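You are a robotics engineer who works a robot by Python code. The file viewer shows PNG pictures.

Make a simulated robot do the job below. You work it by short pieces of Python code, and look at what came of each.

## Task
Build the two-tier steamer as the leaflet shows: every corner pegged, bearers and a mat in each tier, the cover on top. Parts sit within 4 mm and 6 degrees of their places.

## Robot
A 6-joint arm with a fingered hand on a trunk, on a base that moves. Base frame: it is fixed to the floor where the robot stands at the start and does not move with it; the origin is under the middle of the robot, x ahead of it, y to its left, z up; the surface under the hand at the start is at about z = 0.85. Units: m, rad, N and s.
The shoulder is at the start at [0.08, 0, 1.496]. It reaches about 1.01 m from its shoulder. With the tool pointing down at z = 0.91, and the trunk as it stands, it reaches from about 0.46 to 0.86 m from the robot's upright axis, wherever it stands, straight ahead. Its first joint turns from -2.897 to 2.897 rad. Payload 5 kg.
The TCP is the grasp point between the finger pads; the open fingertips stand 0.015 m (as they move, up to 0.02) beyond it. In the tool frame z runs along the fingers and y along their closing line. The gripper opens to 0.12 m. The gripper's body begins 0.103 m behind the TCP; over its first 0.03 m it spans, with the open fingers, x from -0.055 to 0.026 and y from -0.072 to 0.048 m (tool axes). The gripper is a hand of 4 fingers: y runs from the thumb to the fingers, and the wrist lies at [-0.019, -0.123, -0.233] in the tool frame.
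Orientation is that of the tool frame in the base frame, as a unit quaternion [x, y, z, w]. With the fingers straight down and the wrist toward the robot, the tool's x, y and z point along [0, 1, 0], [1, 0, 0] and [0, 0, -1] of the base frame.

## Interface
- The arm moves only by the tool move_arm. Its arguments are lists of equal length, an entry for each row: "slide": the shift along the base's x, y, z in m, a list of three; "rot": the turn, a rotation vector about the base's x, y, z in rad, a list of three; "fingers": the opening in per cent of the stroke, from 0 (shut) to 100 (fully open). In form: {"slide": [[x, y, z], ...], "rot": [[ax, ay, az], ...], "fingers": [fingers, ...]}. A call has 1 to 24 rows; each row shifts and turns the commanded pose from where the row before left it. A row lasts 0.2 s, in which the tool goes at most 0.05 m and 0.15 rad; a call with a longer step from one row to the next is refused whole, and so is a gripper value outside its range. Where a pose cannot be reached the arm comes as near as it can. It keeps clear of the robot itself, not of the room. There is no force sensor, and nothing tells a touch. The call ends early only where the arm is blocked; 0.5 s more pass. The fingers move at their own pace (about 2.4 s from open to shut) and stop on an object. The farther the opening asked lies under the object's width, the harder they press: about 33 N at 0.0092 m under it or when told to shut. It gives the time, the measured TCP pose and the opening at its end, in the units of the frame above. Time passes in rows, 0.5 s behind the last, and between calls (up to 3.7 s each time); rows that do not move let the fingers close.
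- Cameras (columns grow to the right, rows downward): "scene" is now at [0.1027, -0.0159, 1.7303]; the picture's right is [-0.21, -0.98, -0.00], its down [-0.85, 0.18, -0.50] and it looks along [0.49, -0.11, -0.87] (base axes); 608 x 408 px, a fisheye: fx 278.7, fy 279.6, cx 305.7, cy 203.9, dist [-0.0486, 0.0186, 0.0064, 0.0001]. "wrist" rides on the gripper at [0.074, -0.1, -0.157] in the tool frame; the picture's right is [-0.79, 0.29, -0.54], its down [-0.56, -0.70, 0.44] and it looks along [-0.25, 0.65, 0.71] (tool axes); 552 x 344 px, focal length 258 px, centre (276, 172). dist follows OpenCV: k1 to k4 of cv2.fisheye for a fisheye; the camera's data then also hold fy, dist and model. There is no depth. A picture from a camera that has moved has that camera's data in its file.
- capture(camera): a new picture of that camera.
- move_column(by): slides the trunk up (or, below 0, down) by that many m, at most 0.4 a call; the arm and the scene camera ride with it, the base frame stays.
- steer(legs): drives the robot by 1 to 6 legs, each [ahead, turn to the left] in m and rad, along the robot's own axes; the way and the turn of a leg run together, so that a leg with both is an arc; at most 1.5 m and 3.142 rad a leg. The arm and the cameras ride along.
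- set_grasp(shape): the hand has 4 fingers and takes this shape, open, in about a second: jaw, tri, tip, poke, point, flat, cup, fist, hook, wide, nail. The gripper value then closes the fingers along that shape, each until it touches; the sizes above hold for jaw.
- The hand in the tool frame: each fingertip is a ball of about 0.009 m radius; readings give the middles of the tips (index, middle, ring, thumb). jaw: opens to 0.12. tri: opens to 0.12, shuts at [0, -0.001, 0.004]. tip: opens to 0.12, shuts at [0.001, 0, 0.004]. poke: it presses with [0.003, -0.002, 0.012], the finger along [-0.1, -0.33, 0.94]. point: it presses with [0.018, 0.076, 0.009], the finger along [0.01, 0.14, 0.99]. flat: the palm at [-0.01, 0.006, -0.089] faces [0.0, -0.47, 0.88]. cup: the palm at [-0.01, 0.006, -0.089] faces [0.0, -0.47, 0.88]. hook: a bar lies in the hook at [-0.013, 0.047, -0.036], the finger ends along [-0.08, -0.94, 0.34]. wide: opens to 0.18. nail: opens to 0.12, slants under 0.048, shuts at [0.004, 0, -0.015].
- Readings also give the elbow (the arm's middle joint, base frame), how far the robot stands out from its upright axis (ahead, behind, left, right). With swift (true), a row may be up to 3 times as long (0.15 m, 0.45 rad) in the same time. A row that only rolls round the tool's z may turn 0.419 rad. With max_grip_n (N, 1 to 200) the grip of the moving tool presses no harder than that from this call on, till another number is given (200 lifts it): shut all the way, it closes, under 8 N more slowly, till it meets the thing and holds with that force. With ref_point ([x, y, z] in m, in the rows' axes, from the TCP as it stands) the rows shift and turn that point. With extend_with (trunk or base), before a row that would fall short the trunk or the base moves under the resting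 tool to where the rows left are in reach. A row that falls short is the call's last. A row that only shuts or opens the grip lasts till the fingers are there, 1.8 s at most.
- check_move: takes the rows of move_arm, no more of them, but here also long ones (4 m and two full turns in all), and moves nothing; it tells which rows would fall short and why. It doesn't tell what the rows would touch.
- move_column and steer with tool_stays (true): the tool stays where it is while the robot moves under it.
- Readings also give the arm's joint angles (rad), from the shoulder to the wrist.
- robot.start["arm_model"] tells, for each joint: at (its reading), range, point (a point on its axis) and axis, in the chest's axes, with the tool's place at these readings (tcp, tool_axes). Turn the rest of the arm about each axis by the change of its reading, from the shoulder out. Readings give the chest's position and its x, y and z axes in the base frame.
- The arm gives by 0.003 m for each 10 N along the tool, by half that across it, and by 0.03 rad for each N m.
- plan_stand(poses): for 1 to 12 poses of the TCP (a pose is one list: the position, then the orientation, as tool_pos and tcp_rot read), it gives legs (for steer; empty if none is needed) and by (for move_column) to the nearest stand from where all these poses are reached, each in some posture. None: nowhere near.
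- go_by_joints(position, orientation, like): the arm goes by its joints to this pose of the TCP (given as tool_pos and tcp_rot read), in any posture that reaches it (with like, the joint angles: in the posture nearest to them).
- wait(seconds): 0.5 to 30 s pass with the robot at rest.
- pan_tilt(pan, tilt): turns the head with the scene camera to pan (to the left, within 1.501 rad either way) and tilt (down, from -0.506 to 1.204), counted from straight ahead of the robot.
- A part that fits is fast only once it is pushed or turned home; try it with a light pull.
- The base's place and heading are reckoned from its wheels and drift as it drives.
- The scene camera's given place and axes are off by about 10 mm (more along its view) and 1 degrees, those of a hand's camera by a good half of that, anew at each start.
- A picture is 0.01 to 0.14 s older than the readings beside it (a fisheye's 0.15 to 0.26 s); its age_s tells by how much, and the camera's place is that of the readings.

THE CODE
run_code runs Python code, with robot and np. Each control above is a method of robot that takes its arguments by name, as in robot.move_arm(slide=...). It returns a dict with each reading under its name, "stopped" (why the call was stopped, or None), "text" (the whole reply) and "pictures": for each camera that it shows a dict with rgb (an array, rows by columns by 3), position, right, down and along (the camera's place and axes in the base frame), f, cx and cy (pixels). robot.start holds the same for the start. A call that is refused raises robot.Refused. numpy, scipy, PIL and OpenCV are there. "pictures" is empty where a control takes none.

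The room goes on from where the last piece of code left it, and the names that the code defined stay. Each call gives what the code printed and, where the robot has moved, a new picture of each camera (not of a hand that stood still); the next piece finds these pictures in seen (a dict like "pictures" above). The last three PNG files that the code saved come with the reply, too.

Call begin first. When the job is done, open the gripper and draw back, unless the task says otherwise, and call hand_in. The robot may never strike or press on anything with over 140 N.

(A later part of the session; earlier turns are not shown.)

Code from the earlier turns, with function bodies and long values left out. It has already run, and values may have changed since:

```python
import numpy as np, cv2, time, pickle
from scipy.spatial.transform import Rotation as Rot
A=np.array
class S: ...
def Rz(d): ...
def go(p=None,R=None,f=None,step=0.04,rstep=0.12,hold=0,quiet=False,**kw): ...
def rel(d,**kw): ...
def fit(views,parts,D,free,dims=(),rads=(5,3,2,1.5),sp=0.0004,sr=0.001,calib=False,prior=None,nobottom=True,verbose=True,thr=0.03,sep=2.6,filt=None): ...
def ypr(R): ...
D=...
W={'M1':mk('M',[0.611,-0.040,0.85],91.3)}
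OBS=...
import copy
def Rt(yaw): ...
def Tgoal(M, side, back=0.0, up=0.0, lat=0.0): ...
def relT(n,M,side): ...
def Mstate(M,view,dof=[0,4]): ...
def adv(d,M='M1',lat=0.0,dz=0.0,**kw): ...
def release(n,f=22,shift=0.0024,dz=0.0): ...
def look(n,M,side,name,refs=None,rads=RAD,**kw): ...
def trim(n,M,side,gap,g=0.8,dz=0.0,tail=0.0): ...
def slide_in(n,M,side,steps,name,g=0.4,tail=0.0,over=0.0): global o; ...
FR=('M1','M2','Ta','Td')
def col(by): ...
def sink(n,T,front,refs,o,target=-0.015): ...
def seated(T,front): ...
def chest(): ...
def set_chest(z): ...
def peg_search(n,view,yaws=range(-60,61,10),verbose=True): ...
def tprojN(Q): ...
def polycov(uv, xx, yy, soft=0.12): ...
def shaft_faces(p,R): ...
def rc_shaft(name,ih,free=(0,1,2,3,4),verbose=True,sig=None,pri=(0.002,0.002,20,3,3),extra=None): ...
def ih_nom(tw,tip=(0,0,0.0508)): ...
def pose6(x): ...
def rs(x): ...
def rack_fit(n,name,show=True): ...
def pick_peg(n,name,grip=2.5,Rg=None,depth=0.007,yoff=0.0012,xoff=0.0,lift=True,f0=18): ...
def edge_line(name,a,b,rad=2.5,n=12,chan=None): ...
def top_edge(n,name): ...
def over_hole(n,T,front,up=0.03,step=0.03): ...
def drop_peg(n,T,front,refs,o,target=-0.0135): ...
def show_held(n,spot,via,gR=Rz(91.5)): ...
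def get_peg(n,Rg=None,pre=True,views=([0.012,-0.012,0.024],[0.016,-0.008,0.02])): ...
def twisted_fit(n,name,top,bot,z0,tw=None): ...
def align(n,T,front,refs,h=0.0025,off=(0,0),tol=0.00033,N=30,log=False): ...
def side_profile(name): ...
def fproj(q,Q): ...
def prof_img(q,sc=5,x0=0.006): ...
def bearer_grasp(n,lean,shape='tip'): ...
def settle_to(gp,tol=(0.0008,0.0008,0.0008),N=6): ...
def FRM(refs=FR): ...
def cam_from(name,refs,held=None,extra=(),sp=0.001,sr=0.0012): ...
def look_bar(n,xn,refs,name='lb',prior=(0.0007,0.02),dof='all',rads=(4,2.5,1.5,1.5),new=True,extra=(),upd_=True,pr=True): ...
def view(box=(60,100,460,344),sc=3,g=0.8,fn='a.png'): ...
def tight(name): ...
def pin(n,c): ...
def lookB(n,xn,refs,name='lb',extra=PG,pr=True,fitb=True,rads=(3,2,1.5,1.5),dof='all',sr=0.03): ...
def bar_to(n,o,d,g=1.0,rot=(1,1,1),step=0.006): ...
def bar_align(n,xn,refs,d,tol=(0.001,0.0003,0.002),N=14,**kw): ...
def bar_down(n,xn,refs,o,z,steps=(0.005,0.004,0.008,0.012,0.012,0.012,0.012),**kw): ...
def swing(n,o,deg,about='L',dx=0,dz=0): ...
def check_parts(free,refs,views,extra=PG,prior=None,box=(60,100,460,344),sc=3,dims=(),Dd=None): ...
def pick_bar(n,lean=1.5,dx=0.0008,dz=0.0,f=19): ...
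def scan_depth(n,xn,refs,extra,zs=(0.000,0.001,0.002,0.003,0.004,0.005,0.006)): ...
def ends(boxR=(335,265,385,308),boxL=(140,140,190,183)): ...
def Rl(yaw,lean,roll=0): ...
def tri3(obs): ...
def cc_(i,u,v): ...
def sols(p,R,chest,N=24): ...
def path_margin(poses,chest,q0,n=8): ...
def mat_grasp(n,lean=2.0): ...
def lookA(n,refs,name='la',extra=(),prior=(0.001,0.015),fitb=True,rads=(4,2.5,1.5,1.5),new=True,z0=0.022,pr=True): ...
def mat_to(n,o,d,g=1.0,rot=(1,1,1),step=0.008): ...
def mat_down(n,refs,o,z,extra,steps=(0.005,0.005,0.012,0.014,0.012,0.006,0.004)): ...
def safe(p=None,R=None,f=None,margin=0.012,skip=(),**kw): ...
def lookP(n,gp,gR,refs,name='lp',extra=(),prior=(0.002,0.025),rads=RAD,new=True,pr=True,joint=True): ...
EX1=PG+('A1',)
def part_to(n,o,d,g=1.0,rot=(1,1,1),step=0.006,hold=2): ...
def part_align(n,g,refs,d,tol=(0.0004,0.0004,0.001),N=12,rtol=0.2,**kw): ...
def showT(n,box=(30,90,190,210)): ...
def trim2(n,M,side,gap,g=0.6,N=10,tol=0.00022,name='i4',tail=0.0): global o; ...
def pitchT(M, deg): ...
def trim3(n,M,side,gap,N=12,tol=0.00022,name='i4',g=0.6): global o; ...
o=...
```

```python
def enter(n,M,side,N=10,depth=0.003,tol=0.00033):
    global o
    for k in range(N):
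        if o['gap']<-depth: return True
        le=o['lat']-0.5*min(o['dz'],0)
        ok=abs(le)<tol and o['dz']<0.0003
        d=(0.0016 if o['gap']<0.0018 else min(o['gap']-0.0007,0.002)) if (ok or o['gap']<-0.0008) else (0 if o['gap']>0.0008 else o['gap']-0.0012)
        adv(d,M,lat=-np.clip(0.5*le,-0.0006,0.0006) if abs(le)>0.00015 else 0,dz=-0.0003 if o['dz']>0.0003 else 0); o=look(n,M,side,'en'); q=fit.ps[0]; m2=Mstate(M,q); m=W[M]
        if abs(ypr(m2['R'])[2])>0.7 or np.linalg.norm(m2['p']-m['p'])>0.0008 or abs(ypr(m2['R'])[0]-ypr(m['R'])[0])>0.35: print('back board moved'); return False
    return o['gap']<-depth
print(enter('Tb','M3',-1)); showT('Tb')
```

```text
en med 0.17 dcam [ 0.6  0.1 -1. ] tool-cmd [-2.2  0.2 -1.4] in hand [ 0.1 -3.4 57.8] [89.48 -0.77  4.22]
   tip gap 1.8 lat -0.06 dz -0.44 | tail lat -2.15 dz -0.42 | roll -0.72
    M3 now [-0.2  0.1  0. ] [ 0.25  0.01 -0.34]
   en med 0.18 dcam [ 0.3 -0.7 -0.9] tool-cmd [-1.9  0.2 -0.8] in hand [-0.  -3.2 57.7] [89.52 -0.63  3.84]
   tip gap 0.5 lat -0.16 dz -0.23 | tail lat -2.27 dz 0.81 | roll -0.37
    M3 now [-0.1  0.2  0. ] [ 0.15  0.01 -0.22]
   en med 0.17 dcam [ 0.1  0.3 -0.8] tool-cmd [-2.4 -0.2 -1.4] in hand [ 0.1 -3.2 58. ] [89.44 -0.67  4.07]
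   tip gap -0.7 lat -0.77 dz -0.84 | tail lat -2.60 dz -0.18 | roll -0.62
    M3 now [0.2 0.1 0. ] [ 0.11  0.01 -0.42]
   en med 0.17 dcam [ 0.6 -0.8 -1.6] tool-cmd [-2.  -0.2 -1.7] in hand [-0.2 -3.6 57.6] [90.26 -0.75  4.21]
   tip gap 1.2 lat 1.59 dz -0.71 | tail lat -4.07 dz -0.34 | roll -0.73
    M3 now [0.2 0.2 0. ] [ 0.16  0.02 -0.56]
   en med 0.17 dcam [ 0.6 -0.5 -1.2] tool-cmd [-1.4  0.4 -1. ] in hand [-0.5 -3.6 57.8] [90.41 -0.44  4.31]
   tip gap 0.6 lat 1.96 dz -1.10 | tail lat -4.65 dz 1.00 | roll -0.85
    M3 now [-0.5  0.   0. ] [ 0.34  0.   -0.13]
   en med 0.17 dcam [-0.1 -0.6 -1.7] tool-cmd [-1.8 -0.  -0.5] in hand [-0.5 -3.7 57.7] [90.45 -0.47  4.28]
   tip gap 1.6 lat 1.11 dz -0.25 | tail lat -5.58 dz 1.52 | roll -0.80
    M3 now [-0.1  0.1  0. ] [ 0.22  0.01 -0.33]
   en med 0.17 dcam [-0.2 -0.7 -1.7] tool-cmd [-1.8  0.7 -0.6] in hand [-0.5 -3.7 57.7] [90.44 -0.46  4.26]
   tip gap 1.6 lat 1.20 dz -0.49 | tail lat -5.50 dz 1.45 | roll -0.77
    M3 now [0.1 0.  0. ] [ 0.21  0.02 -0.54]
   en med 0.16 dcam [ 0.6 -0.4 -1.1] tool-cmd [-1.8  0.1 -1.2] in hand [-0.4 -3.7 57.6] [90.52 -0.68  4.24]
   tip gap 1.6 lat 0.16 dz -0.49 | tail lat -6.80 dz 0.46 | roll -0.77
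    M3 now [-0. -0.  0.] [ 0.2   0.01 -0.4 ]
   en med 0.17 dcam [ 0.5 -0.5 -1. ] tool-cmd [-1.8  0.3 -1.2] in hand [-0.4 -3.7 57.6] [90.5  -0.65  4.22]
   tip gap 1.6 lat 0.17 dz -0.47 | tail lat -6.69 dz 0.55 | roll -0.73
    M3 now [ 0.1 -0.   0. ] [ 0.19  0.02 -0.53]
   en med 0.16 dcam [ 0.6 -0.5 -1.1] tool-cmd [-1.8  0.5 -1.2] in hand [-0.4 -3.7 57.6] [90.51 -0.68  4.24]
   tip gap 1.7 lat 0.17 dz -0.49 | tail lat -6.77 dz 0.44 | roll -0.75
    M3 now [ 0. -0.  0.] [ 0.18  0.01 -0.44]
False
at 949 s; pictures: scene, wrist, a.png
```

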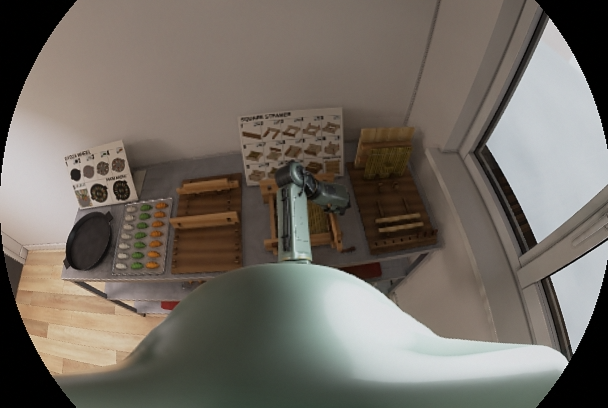

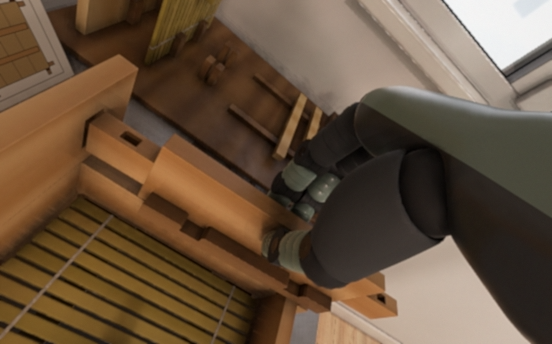

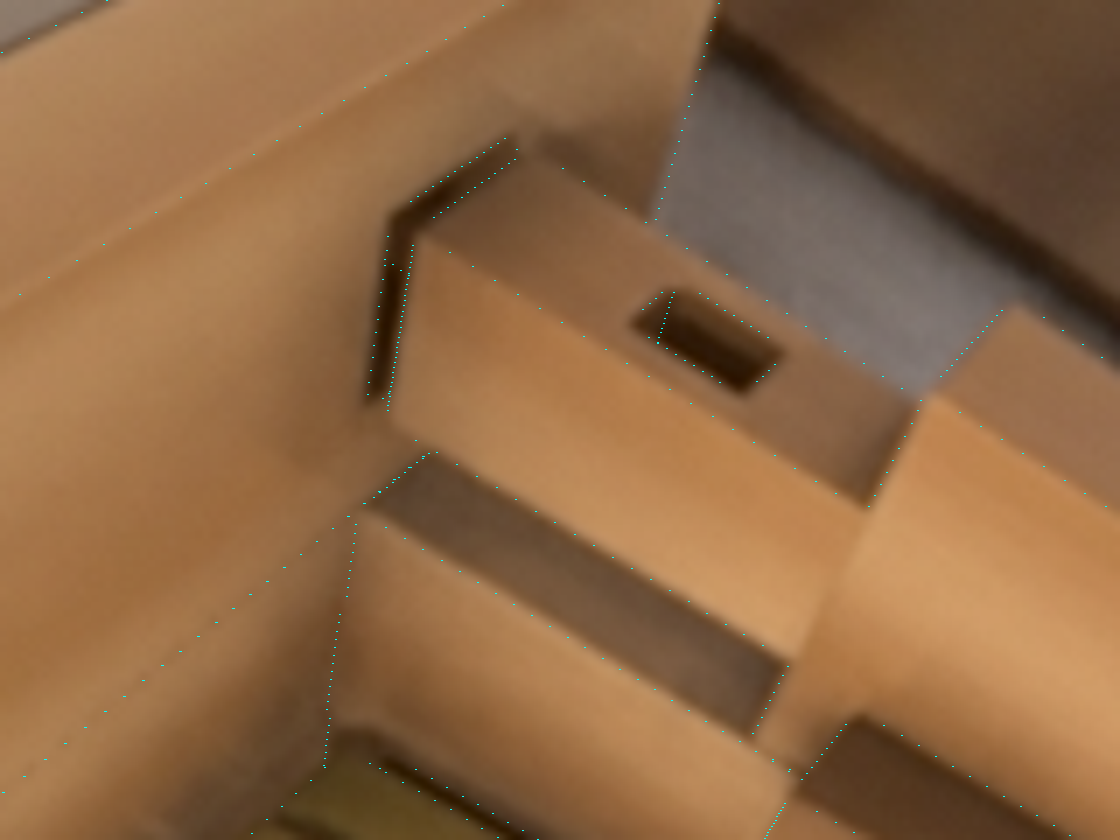

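```python
def enter(n,M,side,N=12,depth=0.003,tol=0.00036):
    global o
    for k in range(N):
        if o['gap']<-depth: return True
        le=o['lat']-0.5*min(o['dz'],0)
        ok=abs(le)<tol and o['dz']<0.0003
        if o['gap']<-0.0003: d=0.0018
        elif ok: d=0.0018 if o['gap']<0.0018 else min(o['gap']-0.0007,0.002)
        else: d=0 if o['gap']>0.0004 else -0.0007
        adv(d,M,lat=-np.clip(0.6*le,-0.0007,0.0007) if abs(le)>0.00015 else 0,dz=-0.0003 if o['dz']>0.0003 else 0); o=look(n,M,side,'en'); q=fit.ps[0]; m2=Mstate(M,q); m=W[M]
        if abs(ypr(m2['R'])[2])>1.0 or np.linalg.norm(m2['p']-m['p'])>0.0009 or abs(ypr(m2['R'])[0]-ypr(m['R'])[0])>0.5: print('back board moved'); return False
    return o['gap']<-depth
trim('Tb','M3',-1,0.003,g=0.8); o=look('Tb','M3',-1,'i4')
print(enter('Tb','M3',-1)); showT('Tb')
```

```text
i4 med 0.14 dcam [-0.1 -0.2 -1. ] tool-cmd [-1.1 -0.1 -1.7] in hand [-0.1 -3.6 57.5] [90.3  -0.76  4.26]
   tip gap 1.7 lat -1.47 dz -0.44 | tail lat -1.28 dz -0.39 | roll -0.75
   en med 0.16 dcam [ 0.4  0.6 -1.4] tool-cmd [-2.1  0.8 -1.6] in hand [-0.  -3.8 57.5] [90.19 -0.85  4.38]
   tip gap 2.8 lat -0.02 dz -0.23 | tail lat 0.68 dz -0.23 | roll -0.87
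    M3 now [-0.1  0.1  0. ] [ 0.13  0.01 -0.24]
   en med 0.21 dcam [ 0.   0.4 -0.8] tool-cmd [-1.6  1.  -1.1] in hand [ 0.2 -4.2 56.2] [90.52 -1.19  3.92]
   tip gap 0.2 lat 1.83 dz 2.26 | tail lat 0.84 dz 0.64 | roll -0.42
    M3 now [-0.1  0.1  0. ] [ 0.11  0.01 -0.2 ]
   en med 0.16 dcam [ 0.7  0.3 -1.3] tool-cmd [-2.   1.  -1.2] in hand [-0.  -3.8 57.6] [90.23 -0.83  4.4 ]
   tip gap 1.4 lat -0.39 dz -0.20 | tail lat 0.06 dz -0.43 | roll -0.90
    M3 now [0.1 0.1 0. ] [ 0.04  0.01 -0.27]
   en med 0.17 dcam [-0.1 -0.3 -0.4] tool-cmd [-1.4  0.2 -1. ] in hand [-0.1 -3.8 57.4] [90.25 -0.8   4.32]
   tip gap -1.0 lat -0.94 dz -0.19 | tail lat -0.51 dz 0.23 | roll -0.88
    M3 now [0.9 0.1 0. ] [-0.08  0.02 -0.77]
back board moved
False
at 952 s; pictures: scene, wrist, a.png
```

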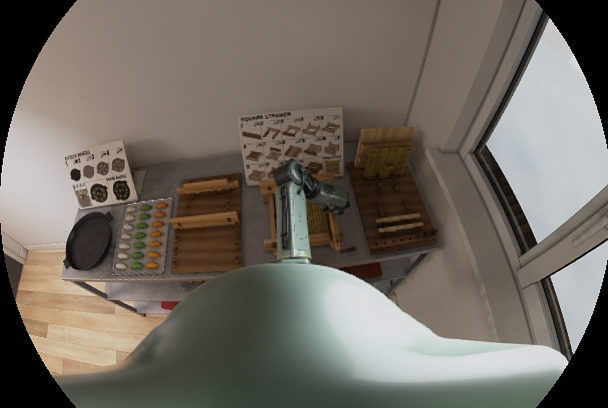

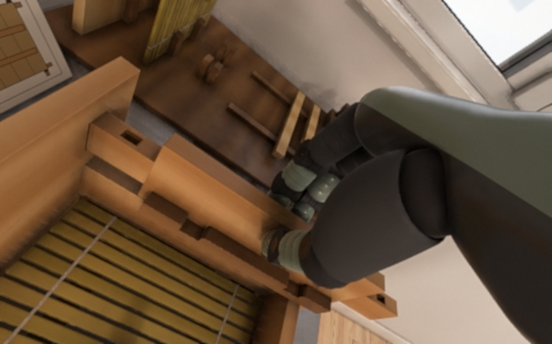

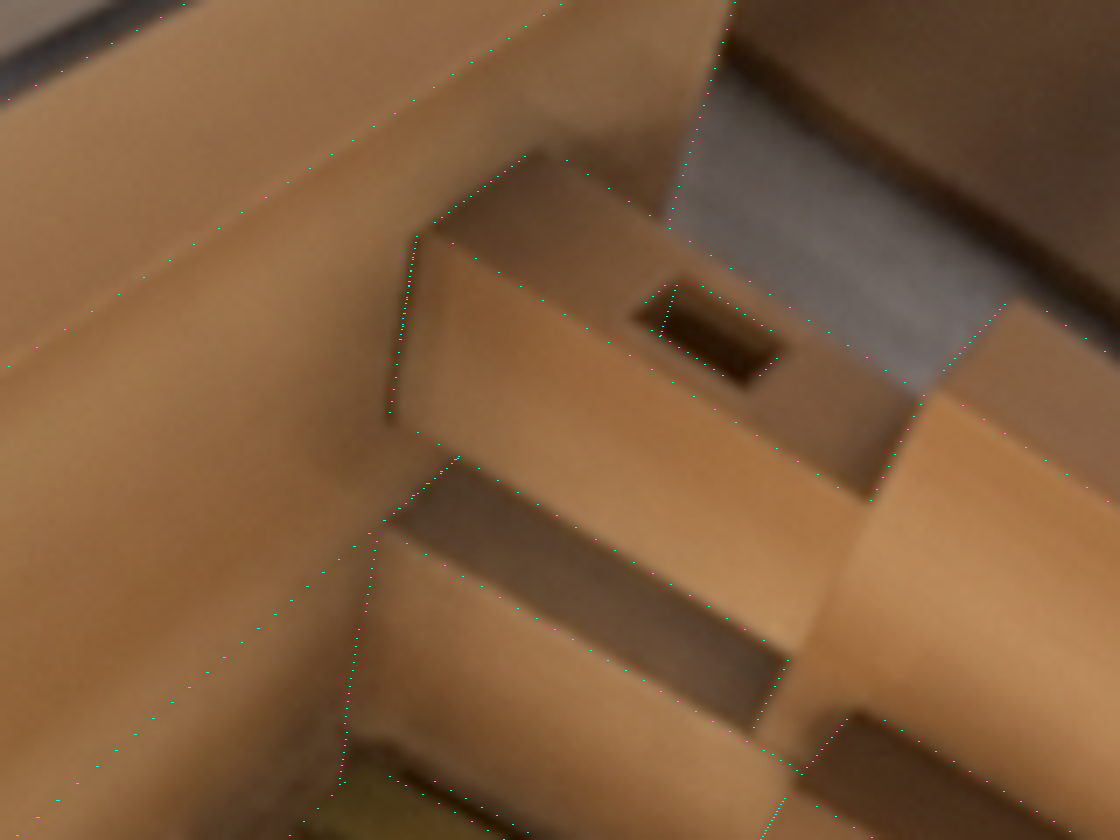

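```python
for k in range(4):
    le=o['lat']-0.5*min(o['dz'],0)
    if abs(le)<0.0002: break
    adv(0,'M3',lat=-np.clip(0.7*le,-0.0006,0.0006)); o=look('Tb','M3',-1,'en'); m2=Mstate('M3',fit.ps[0])
showT('Tb')
```

```text
en med 0.16 dcam [-0.1 -0.4 -0.8] tool-cmd [-1.2 -0.5 -1.2] in hand [-0.1 -3.8 57.4] [90.28 -0.83  4.29]
   tip gap -1.2 lat -0.92 dz -0.26 | tail lat -0.72 dz -0.09 | roll -0.85
    M3 now [0.1 0.1 0. ] [ 0.07  0.01 -0.24]
   en med 0.17 dcam [ 0.6 -0.  -1.2] tool-cmd [-1.1  0.7 -1.2] in hand [-0.  -3.6 57.4] [90.14 -0.83  4.2 ]
   tip gap -1.3 lat 0.34 dz -0.02 | tail lat 1.23 dz -0.20 | roll -0.61
    M3 now [-0.   0.1  0. ] [ 0.12  0.01 -0.22]
   en med 0.16 dcam [ 0.7 -0.  -1.3] tool-cmd [-1.1  0.9 -1.3] in hand [-0.  -3.6 57.4] [90.14 -0.82  4.15]
   tip gap -1.4 lat 0.32 dz -0.13 | tail lat 1.16 dz -0.24 | roll -0.61
    M3 now [0.  0.1 0. ] [ 0.12  0.01 -0.3 ]
   en med 0.17 dcam [ 0.7 -0.2 -1.4] tool-cmd [-1.   1.1 -1.3] in hand [-0.2 -3.6 57.5] [90.08 -0.8   4.05]
   tip gap -1.3 lat 0.23 dz -0.32 | tail lat 1.26 dz -0.31 | roll -0.51
    M3 now [0.  0.1 0. ] [ 0.12  0.01 -0.28]
at 954 s; pictures: scene, wrist, a.png
```

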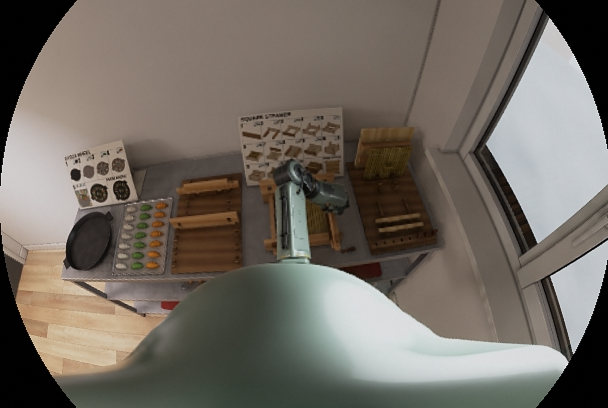

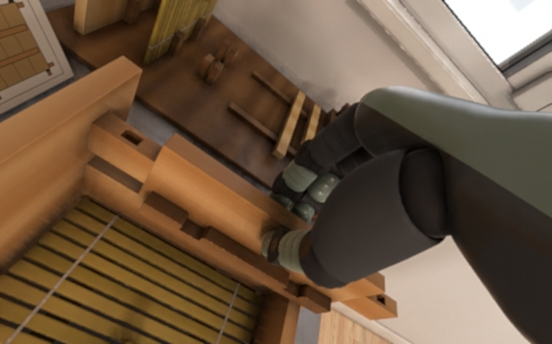

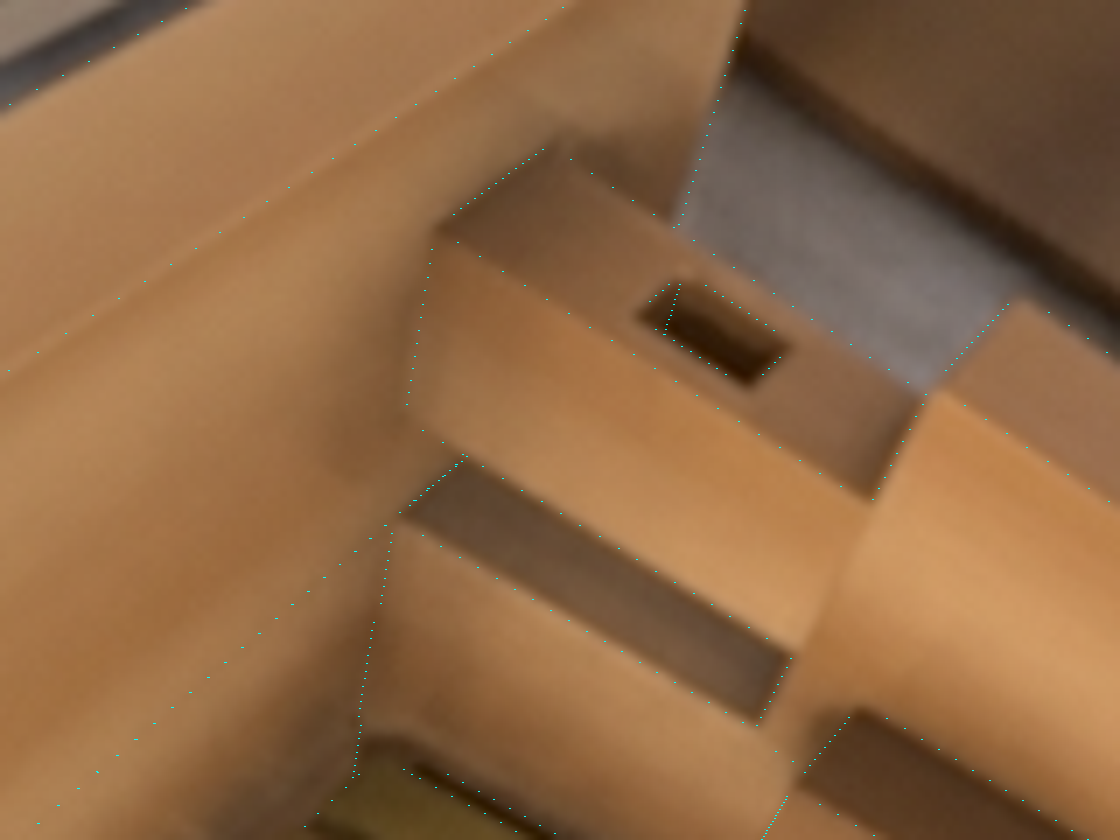

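```python
q=slide_in('Tb','M3',-1,[0.002,0.002,0.003,0.003,0.003,0.004,0.004,0.004],'sl',g=0.4)
showT('Tb',(30,60,230,210))
```

```text
sl_0 med 0.19 dcam [-0.   0.3 -1.8] tool-cmd [-2.2 -0.6 -2.2] in hand [-0.3 -3.9 57.3] [90.35 -0.92  4.22]
   tip gap -1.9 lat -1.27 dz -1.06 | tail lat -0.83 dz -0.99 | roll -0.69
    M3 now [0.2 0.1 0. ] [ 0.06  0.01 -0.3 ]
   sl_1 med 0.20 dcam [-0.3  0.2 -0.5] tool-cmd [-1.7  0.7 -1.4] in hand [-0.3 -3.8 57.5] [90.22 -0.84  4.14]
   tip gap -4.4 lat -0.13 dz -0.56 | tail lat 0.66 dz -0.23 | roll -0.62
    M3 now [0.2 0.1 0. ] [ 0.14  0.01 -0.45]
   sl_2 med 0.20 dcam [ 0.3  0.4 -0.7] tool-cmd [-1.5  1.5 -1.3] in hand [-0.4 -3.5 57.6] [90.1  -0.74  3.9 ]
   tip gap -7.7 lat -0.09 dz -0.75 | tail lat 1.51 dz -0.08 | roll -0.40
    M3 now [0.2 0.1 0. ] [ 0.1   0.01 -0.44]
   sl_3 med 0.20 dcam [-0.7 -0.  -1.4] tool-cmd [-1.2  1.8 -1. ] in hand [-0.3 -3.2 57.7] [90.14 -0.78  3.55]
   tip gap -11.0 lat -0.14 dz -0.34 | tail lat 1.19 dz 0.00 | roll -0.05
    M3 now [0.3 0.1 0. ] [ 0.12  0.01 -0.46]
   sl_4 med 0.19 dcam [-0.2  0.  -1.2] tool-cmd [-2.2  1.1 -1.4] in hand [-0.4 -3.5 57.5] [90.08 -0.84  4.  ]
   tip gap -12.9 lat 0.19 dz -0.60 | tail lat -0.90 dz -0.29 | roll -0.45
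    M3 now [0. 0. 0.] [ 0.22  0.01 -0.47]
   sl_5 med 0.19 dcam [-0.5 -0.2 -1.8] tool-cmd [-2.2 -0.8 -1. ] in hand [-0.6 -3.5 57.7] [90.49 -0.59  3.99]
   tip gap -16.7 lat -0.75 dz -1.01 | tail lat -3.92 dz 0.72 | roll -0.50
    M3 now [-0. -0.  0.] [ 0.21  0.01 -0.39]
   sl_6 med 0.19 dcam [-0.  -0.2 -1.1] tool-cmd [-2.2 -0.2 -1.1] in hand [-0.7 -3.3 57.9] [90.42 -0.6   4.04]
   tip gap -20.7 lat -0.90 dz -1.22 | tail lat -1.58 dz 0.28 | roll -0.50
    M3 now [-0. -0.  0.] [ 0.23  0.01 -0.4 ]
   sl_7 med 0.17 dcam [-0.8 -0.5 -0.7] tool-cmd [-1.7 -0.3 -1.2] in hand [-0.6 -3.4 57.7] [90.43 -0.71  3.93]
   tip gap -25.3 lat -0.55 dz -0.83 | tail lat -1.26 dz 0.16 | roll -0.45
    M3 now [-0.2 -0.1  0. ] [ 0.26  0.01 -0.28]
at 961 s; pictures: scene, wrist, a.png
```

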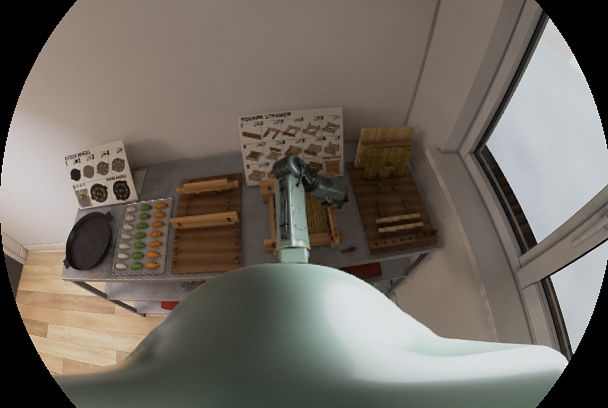

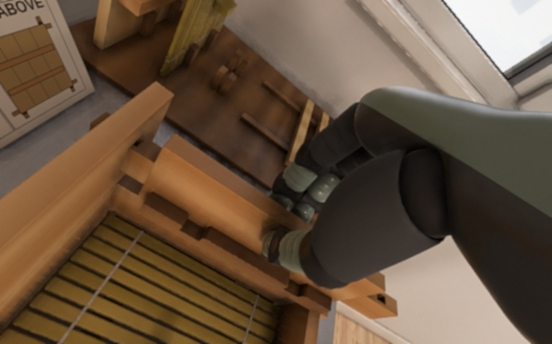

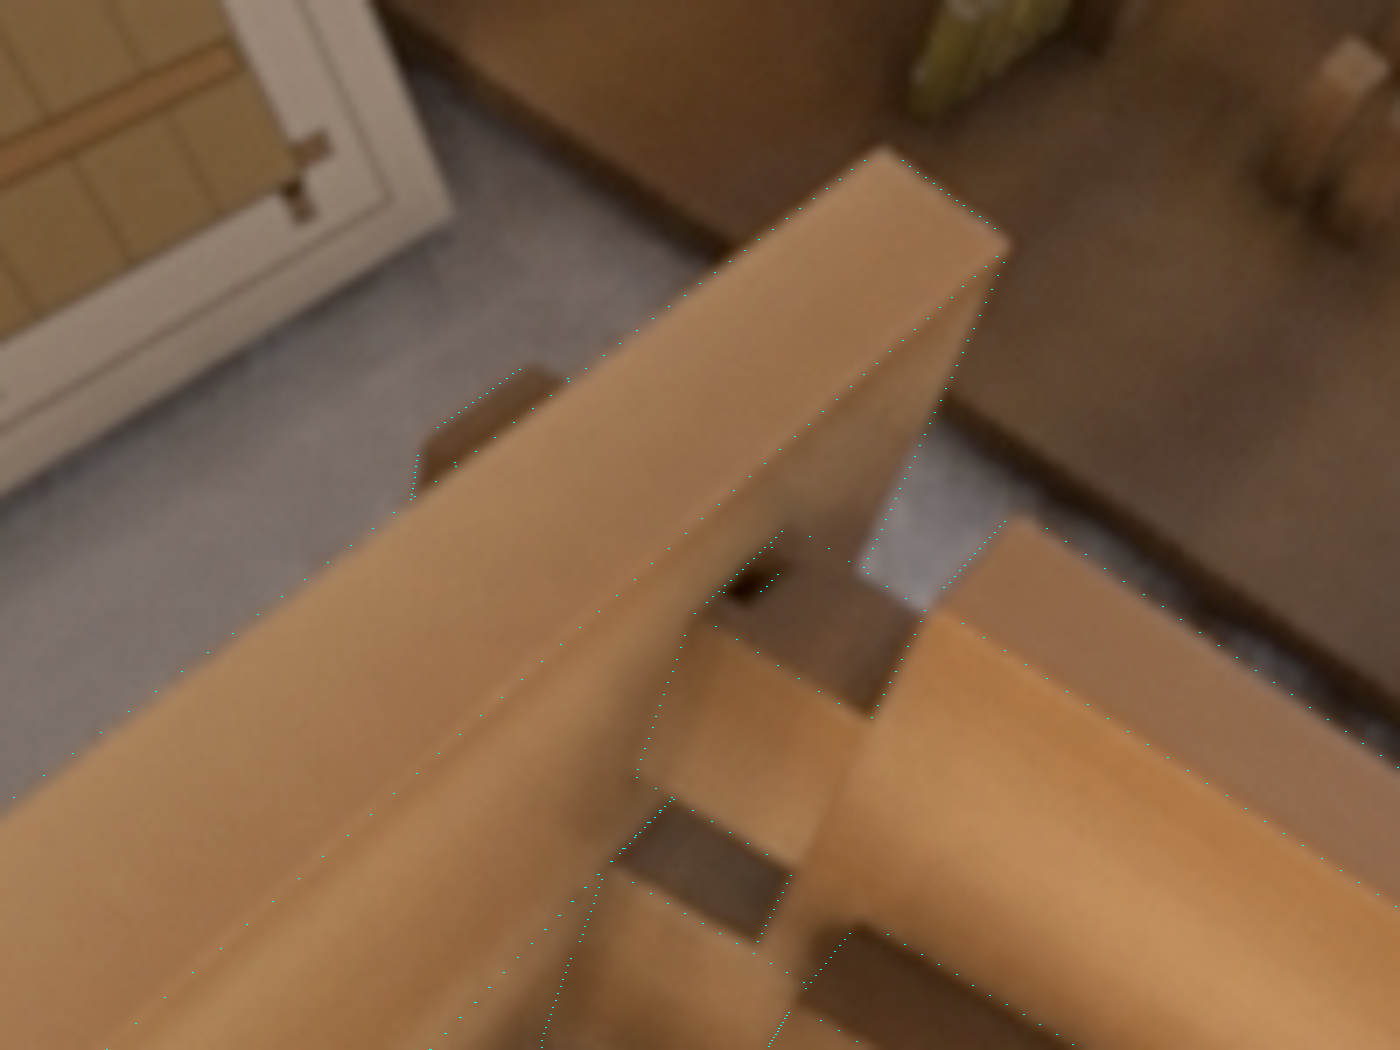

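```python
q=slide_in('Tb','M3',-1,[0.004,0.004,0.004,0.003,0.002,0.001],'sl',g=0.4,over=0.0002)
showT('Tb',(60,40,260,210))
```

```text
sl_0 med 0.17 dcam [-0.5 -0.3 -0.3] tool-cmd [-2.9 -0.6 -1.2] in hand [-0.5 -3.4 57.7] [90.44 -0.74  3.93]
   tip gap -28.1 lat -0.50 dz -0.70 | tail lat -1.44 dz 0.04 | roll -0.45
    M3 now [-0.1 -0.   0. ] [ 0.25  0.01 -0.38]
   sl_1 med 0.18 dcam [-0.7 -0.5 -1.8] tool-cmd [-2.8 -0.3 -1.4] in hand [-0.5 -3.6 57.6] [90.5  -0.81  4.1 ]
   tip gap -32.1 lat 0.19 dz -0.48 | tail lat -0.83 dz -0.39 | roll -0.62
    M3 now [-0.1 -0.1  0. ] [ 0.24  0.01 -0.33]
   sl_2 med 0.18 dcam [-0.4 -1.2 -1.6] tool-cmd [-3.3 -0.1 -1.4] in hand [-0.5 -3.4 57.4] [90.5  -0.93  3.84]
   tip gap -35.6 lat 0.57 dz 0.07 | tail lat -0.85 dz -0.64 | roll -0.33
    M3 now [-0.5 -0.1  0. ] [ 0.32  0.   -0.17]
   sl_3 med 0.20 dcam [ 0.   0.3 -1.1] tool-cmd [-2.2  0.4 -1.5] in hand [-0.5 -3.7 57.2] [90.15 -1.02  4.1 ]
   tip gap -39.6 lat 0.26 dz 0.11 | tail lat 0.94 dz -0.60 | roll -0.61
    M3 now [-1.8 -0.3  0. ] [ 0.34 -0.03  1.14]
back board moved
at 965 s; pictures: scene, wrist, a.png
```

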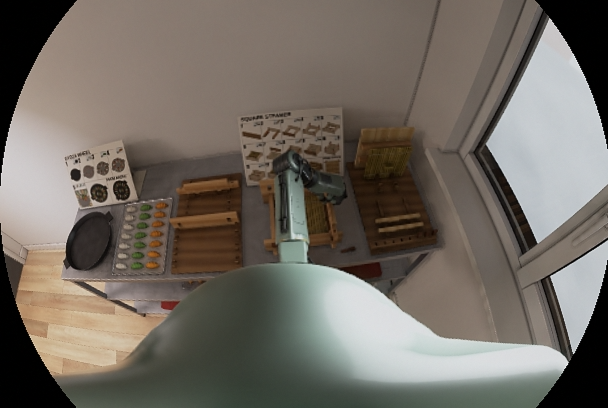

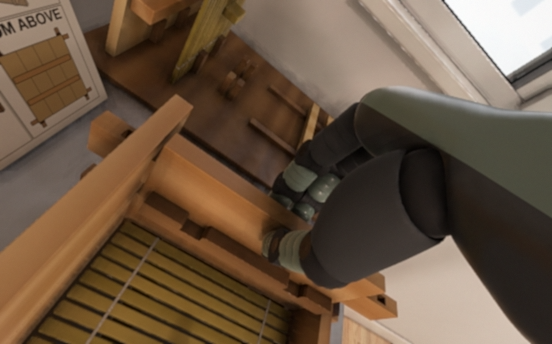

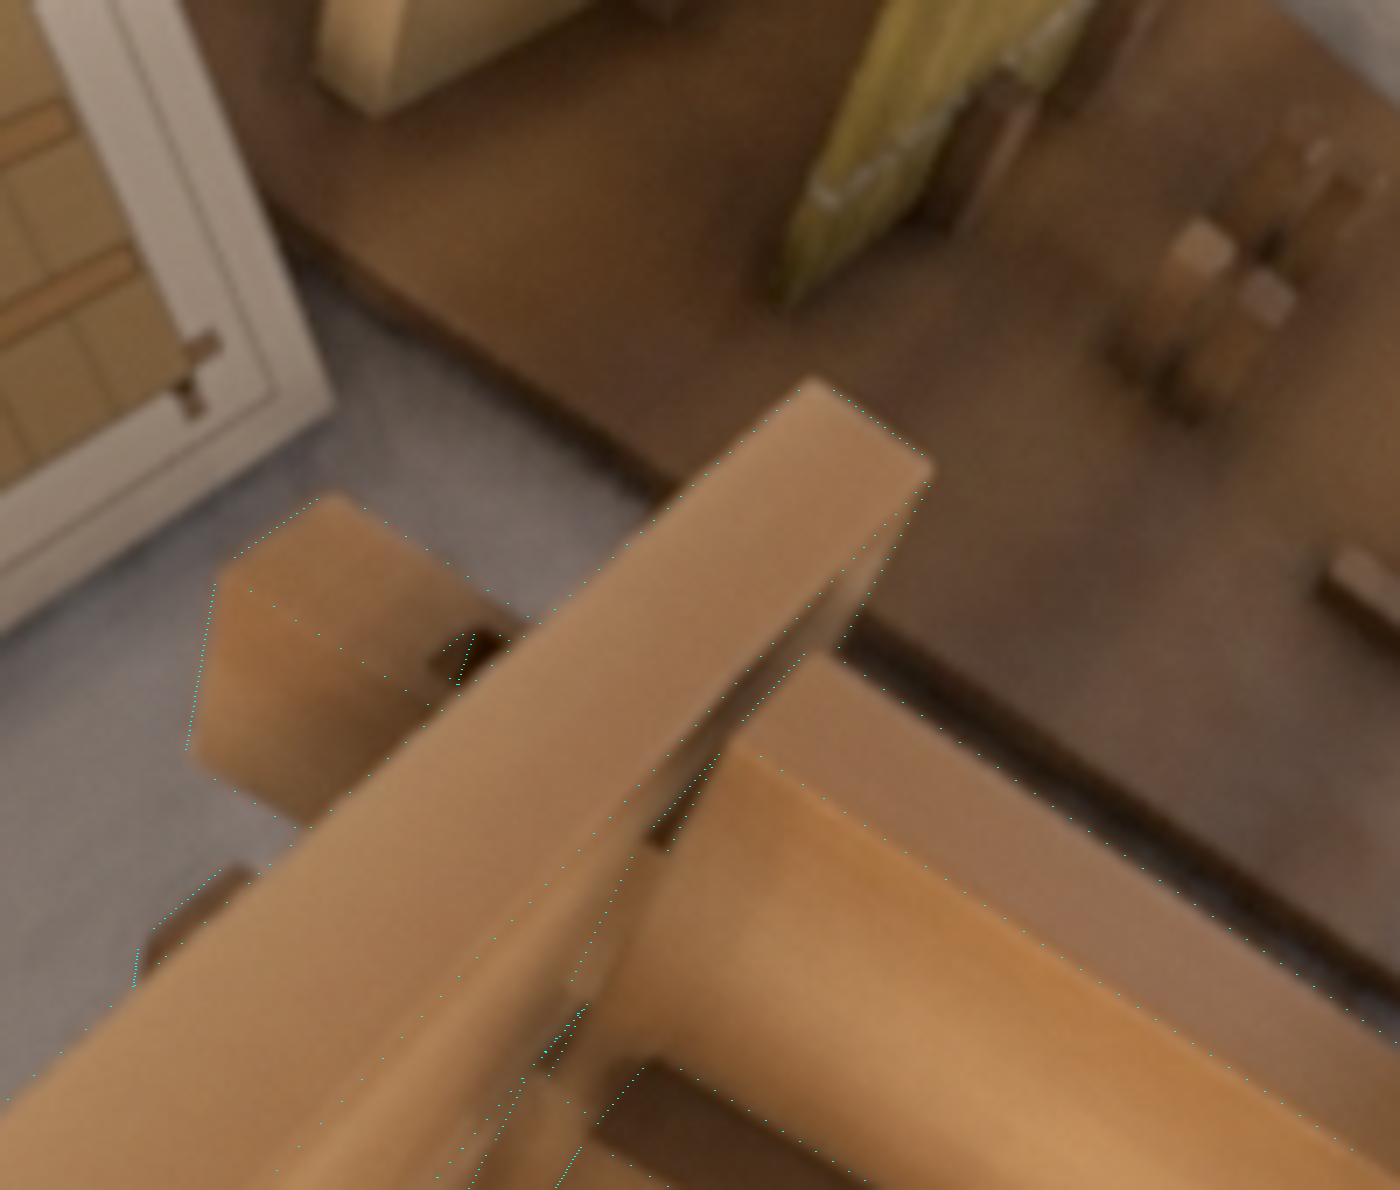

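```python
def Mtop(M,view):
    W2=copy.deepcopy(W); fit([view],W2,D,{M:[0,1,5]},rads=(3,2,1.5),sp=1e-6,sr=1e-6,verbose=False,nobottom=True,prior={M:(0.003,0.02)})
    print('   ',M,'now',np.round((W2[M]['p']-W[M]['p'])*1e3,1),np.round(ypr(W2[M]['R'])[0]-ypr(W[M]['R'])[0],2)); return W2[M]
for k in range(5):
    rem=o['gap']+0.042
    if rem<0.0002: break
    adv(min(0.0012,rem+0.0001),'M3',lat=-0.3*(o['lat']-0.5*min(o['dz'],0))); o=look('Tb','M3',-1,'sl'); m2=Mtop('M3',fit.ps[0])
o=look('Tb','M3',-1,'sl'); showT('Tb',(60,40,260,210))
```

```text
sl med 0.18 dcam [-0.4  0.  -0.7] tool-cmd [-2.3 -0.4 -1.5] in hand [-0.4 -4.3 57.2] [90.17 -0.84  4.77]
   tip gap -40.9 lat -0.42 dz -0.32 | tail lat 0.29 dz -0.30 | roll -1.30
    M3 now [-0.4 -0.1  0. ] 0.26
   sl med 0.17 dcam [-0.2  0.1 -1.2] tool-cmd [-2.5  0.1 -1.5] in hand [-0.3 -3.2 57.5] [90.24 -0.64  3.87]
   tip gap -42.2 lat -0.25 dz -1.03 | tail lat 0.25 dz 0.06 | roll -0.38
    M3 now [-0.3 -0.1  0. ] 0.23
   sl med 0.18 dcam [-0.2  0.  -1.2] tool-cmd [-2.5  0.1 -1.5] in hand [-0.3 -3.2 57.5] [90.25 -0.67  3.84]
   tip gap -42.1 lat -0.29 dz -0.99 | tail lat 0.15 dz 0.00 | roll -0.35
at 966 s; pictures: scene, wrist, a.png
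```

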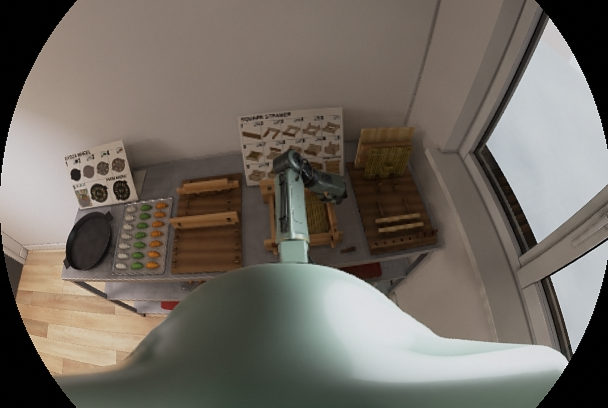

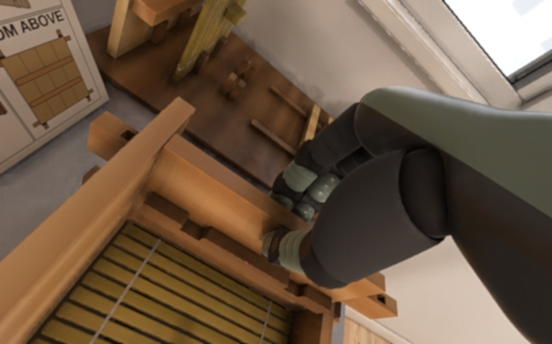

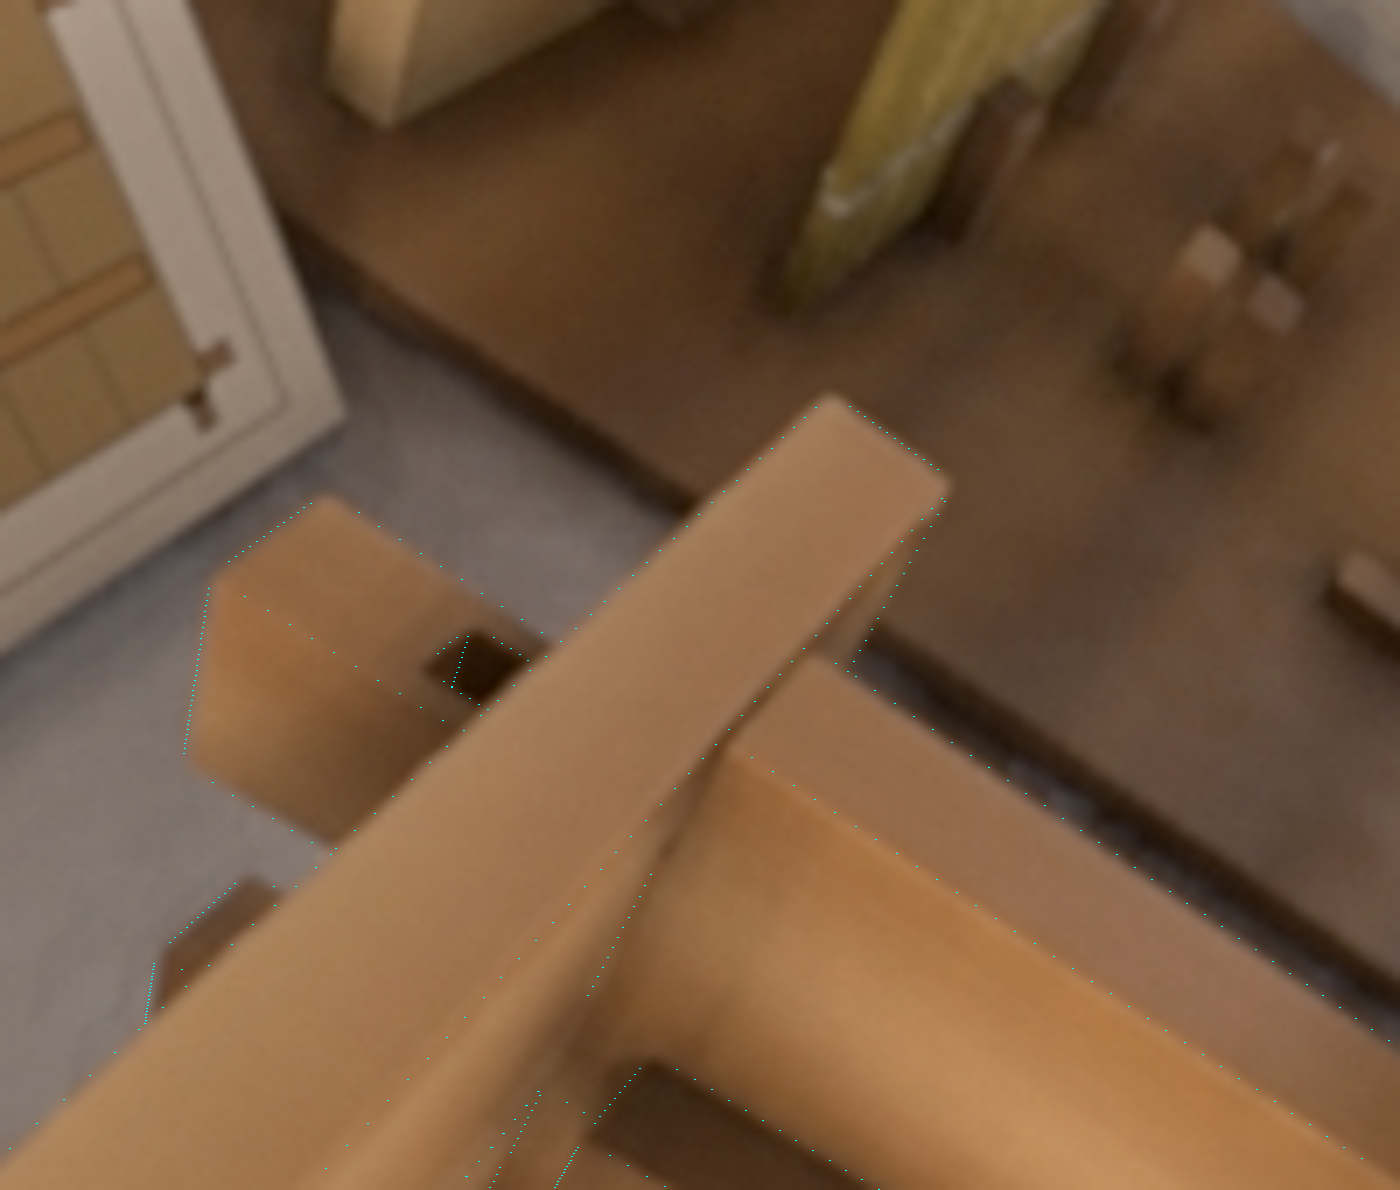

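```python
release('Tb',f=22,shift=0.001)
rel([0,0,0.03],step=0.008,quiet=True); rel([0,0,0.03],step=0.015,hold=1,quiet=True)
gp,gR=Tgoal('M3',-1); W['Tb']['p']=gp; W['Tb']['R']=gR
OBS['TR2']=A([[0.37,-0.16,0.85],[0.655,-0.125,0.992]])
ps=check_parts({'M3':'xyr','Tb':'xyr'},FR,[([0.50,-0.17,1.05],Rt(-75)),([0.47,-0.14,1.06],Rt(-30)),([0.44,-0.16,1.06],Rt(0)),([0.55,-0.05,1.06],Rt(0))],extra=EX1,box=(0,60,460,344))
def rep2(ns):
    c,Rm=FRM(FR)
    for k in ns: print('  ',k,np.round(Rm.T@(W[k]['p']-c)*1e3,2),'yaw %.2f'%((ypr(W[k]['R'])[0]-ypr(Rm)[0]+45)%90-45))
rep2(['M1','M3','Ta','Tb']); o=relT('Tb','M3',-1)
```

```text
t 967.6 p [ 0.5135 -0.1479  0.9789] err mm [-3.  -0.7 -0.4] rot err deg [ 0.53  0.15 -0.17] w 0.0269
fit: n 2462 med|e| 0.20 px inl 0.83
   M1 p [614.9 -40.8 850.7] ypr [91.59  0.    0.  ] sd [0. 0. 0.] [0. 0. 0.] n 193
   M2 p [405.4 -46.8 850.7] ypr [91.48  0.    0.  ] sd [0. 0. 0.] [0. 0. 0.] n 126
   Ta p [ 512.8 -148.8  850.7] ypr [1.57 0.   0.  ] sd [0. 0. 0.] [0. 0. 0.] n 134
   Td p [507.3  61.4 850.7] ypr [-178.49    0.      0.  ] sd [0. 0. 0.] [0. 0. 0.] n 310
   M3 p [615.  -40.5 920.7] ypr [91.65  0.    0.  ] sd [0.1 0.1 0. ] [0.   0.   0.08] n 543
   Tb p [ 513.  -148.9  920.7] ypr [1.66 0.   0.  ] sd [0.1 0.1 0. ] [0.   0.   0.05] n 1156
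   M1 [104.89   0.04   0.  ] yaw 0.05
   M3 [105.05   0.35  70.  ] yaw 0.12
   Ta [  -0.1  -105.13    0.  ] yaw 0.03
   Tb [   0.11 -105.23   70.  ] yaw 0.12
   tip gap -41.8 lat -0.34 dz -0.00 | tail lat -0.37 dz -0.00 | roll 0.00
at 976 s; pictures: scene, wrist, a.png
```

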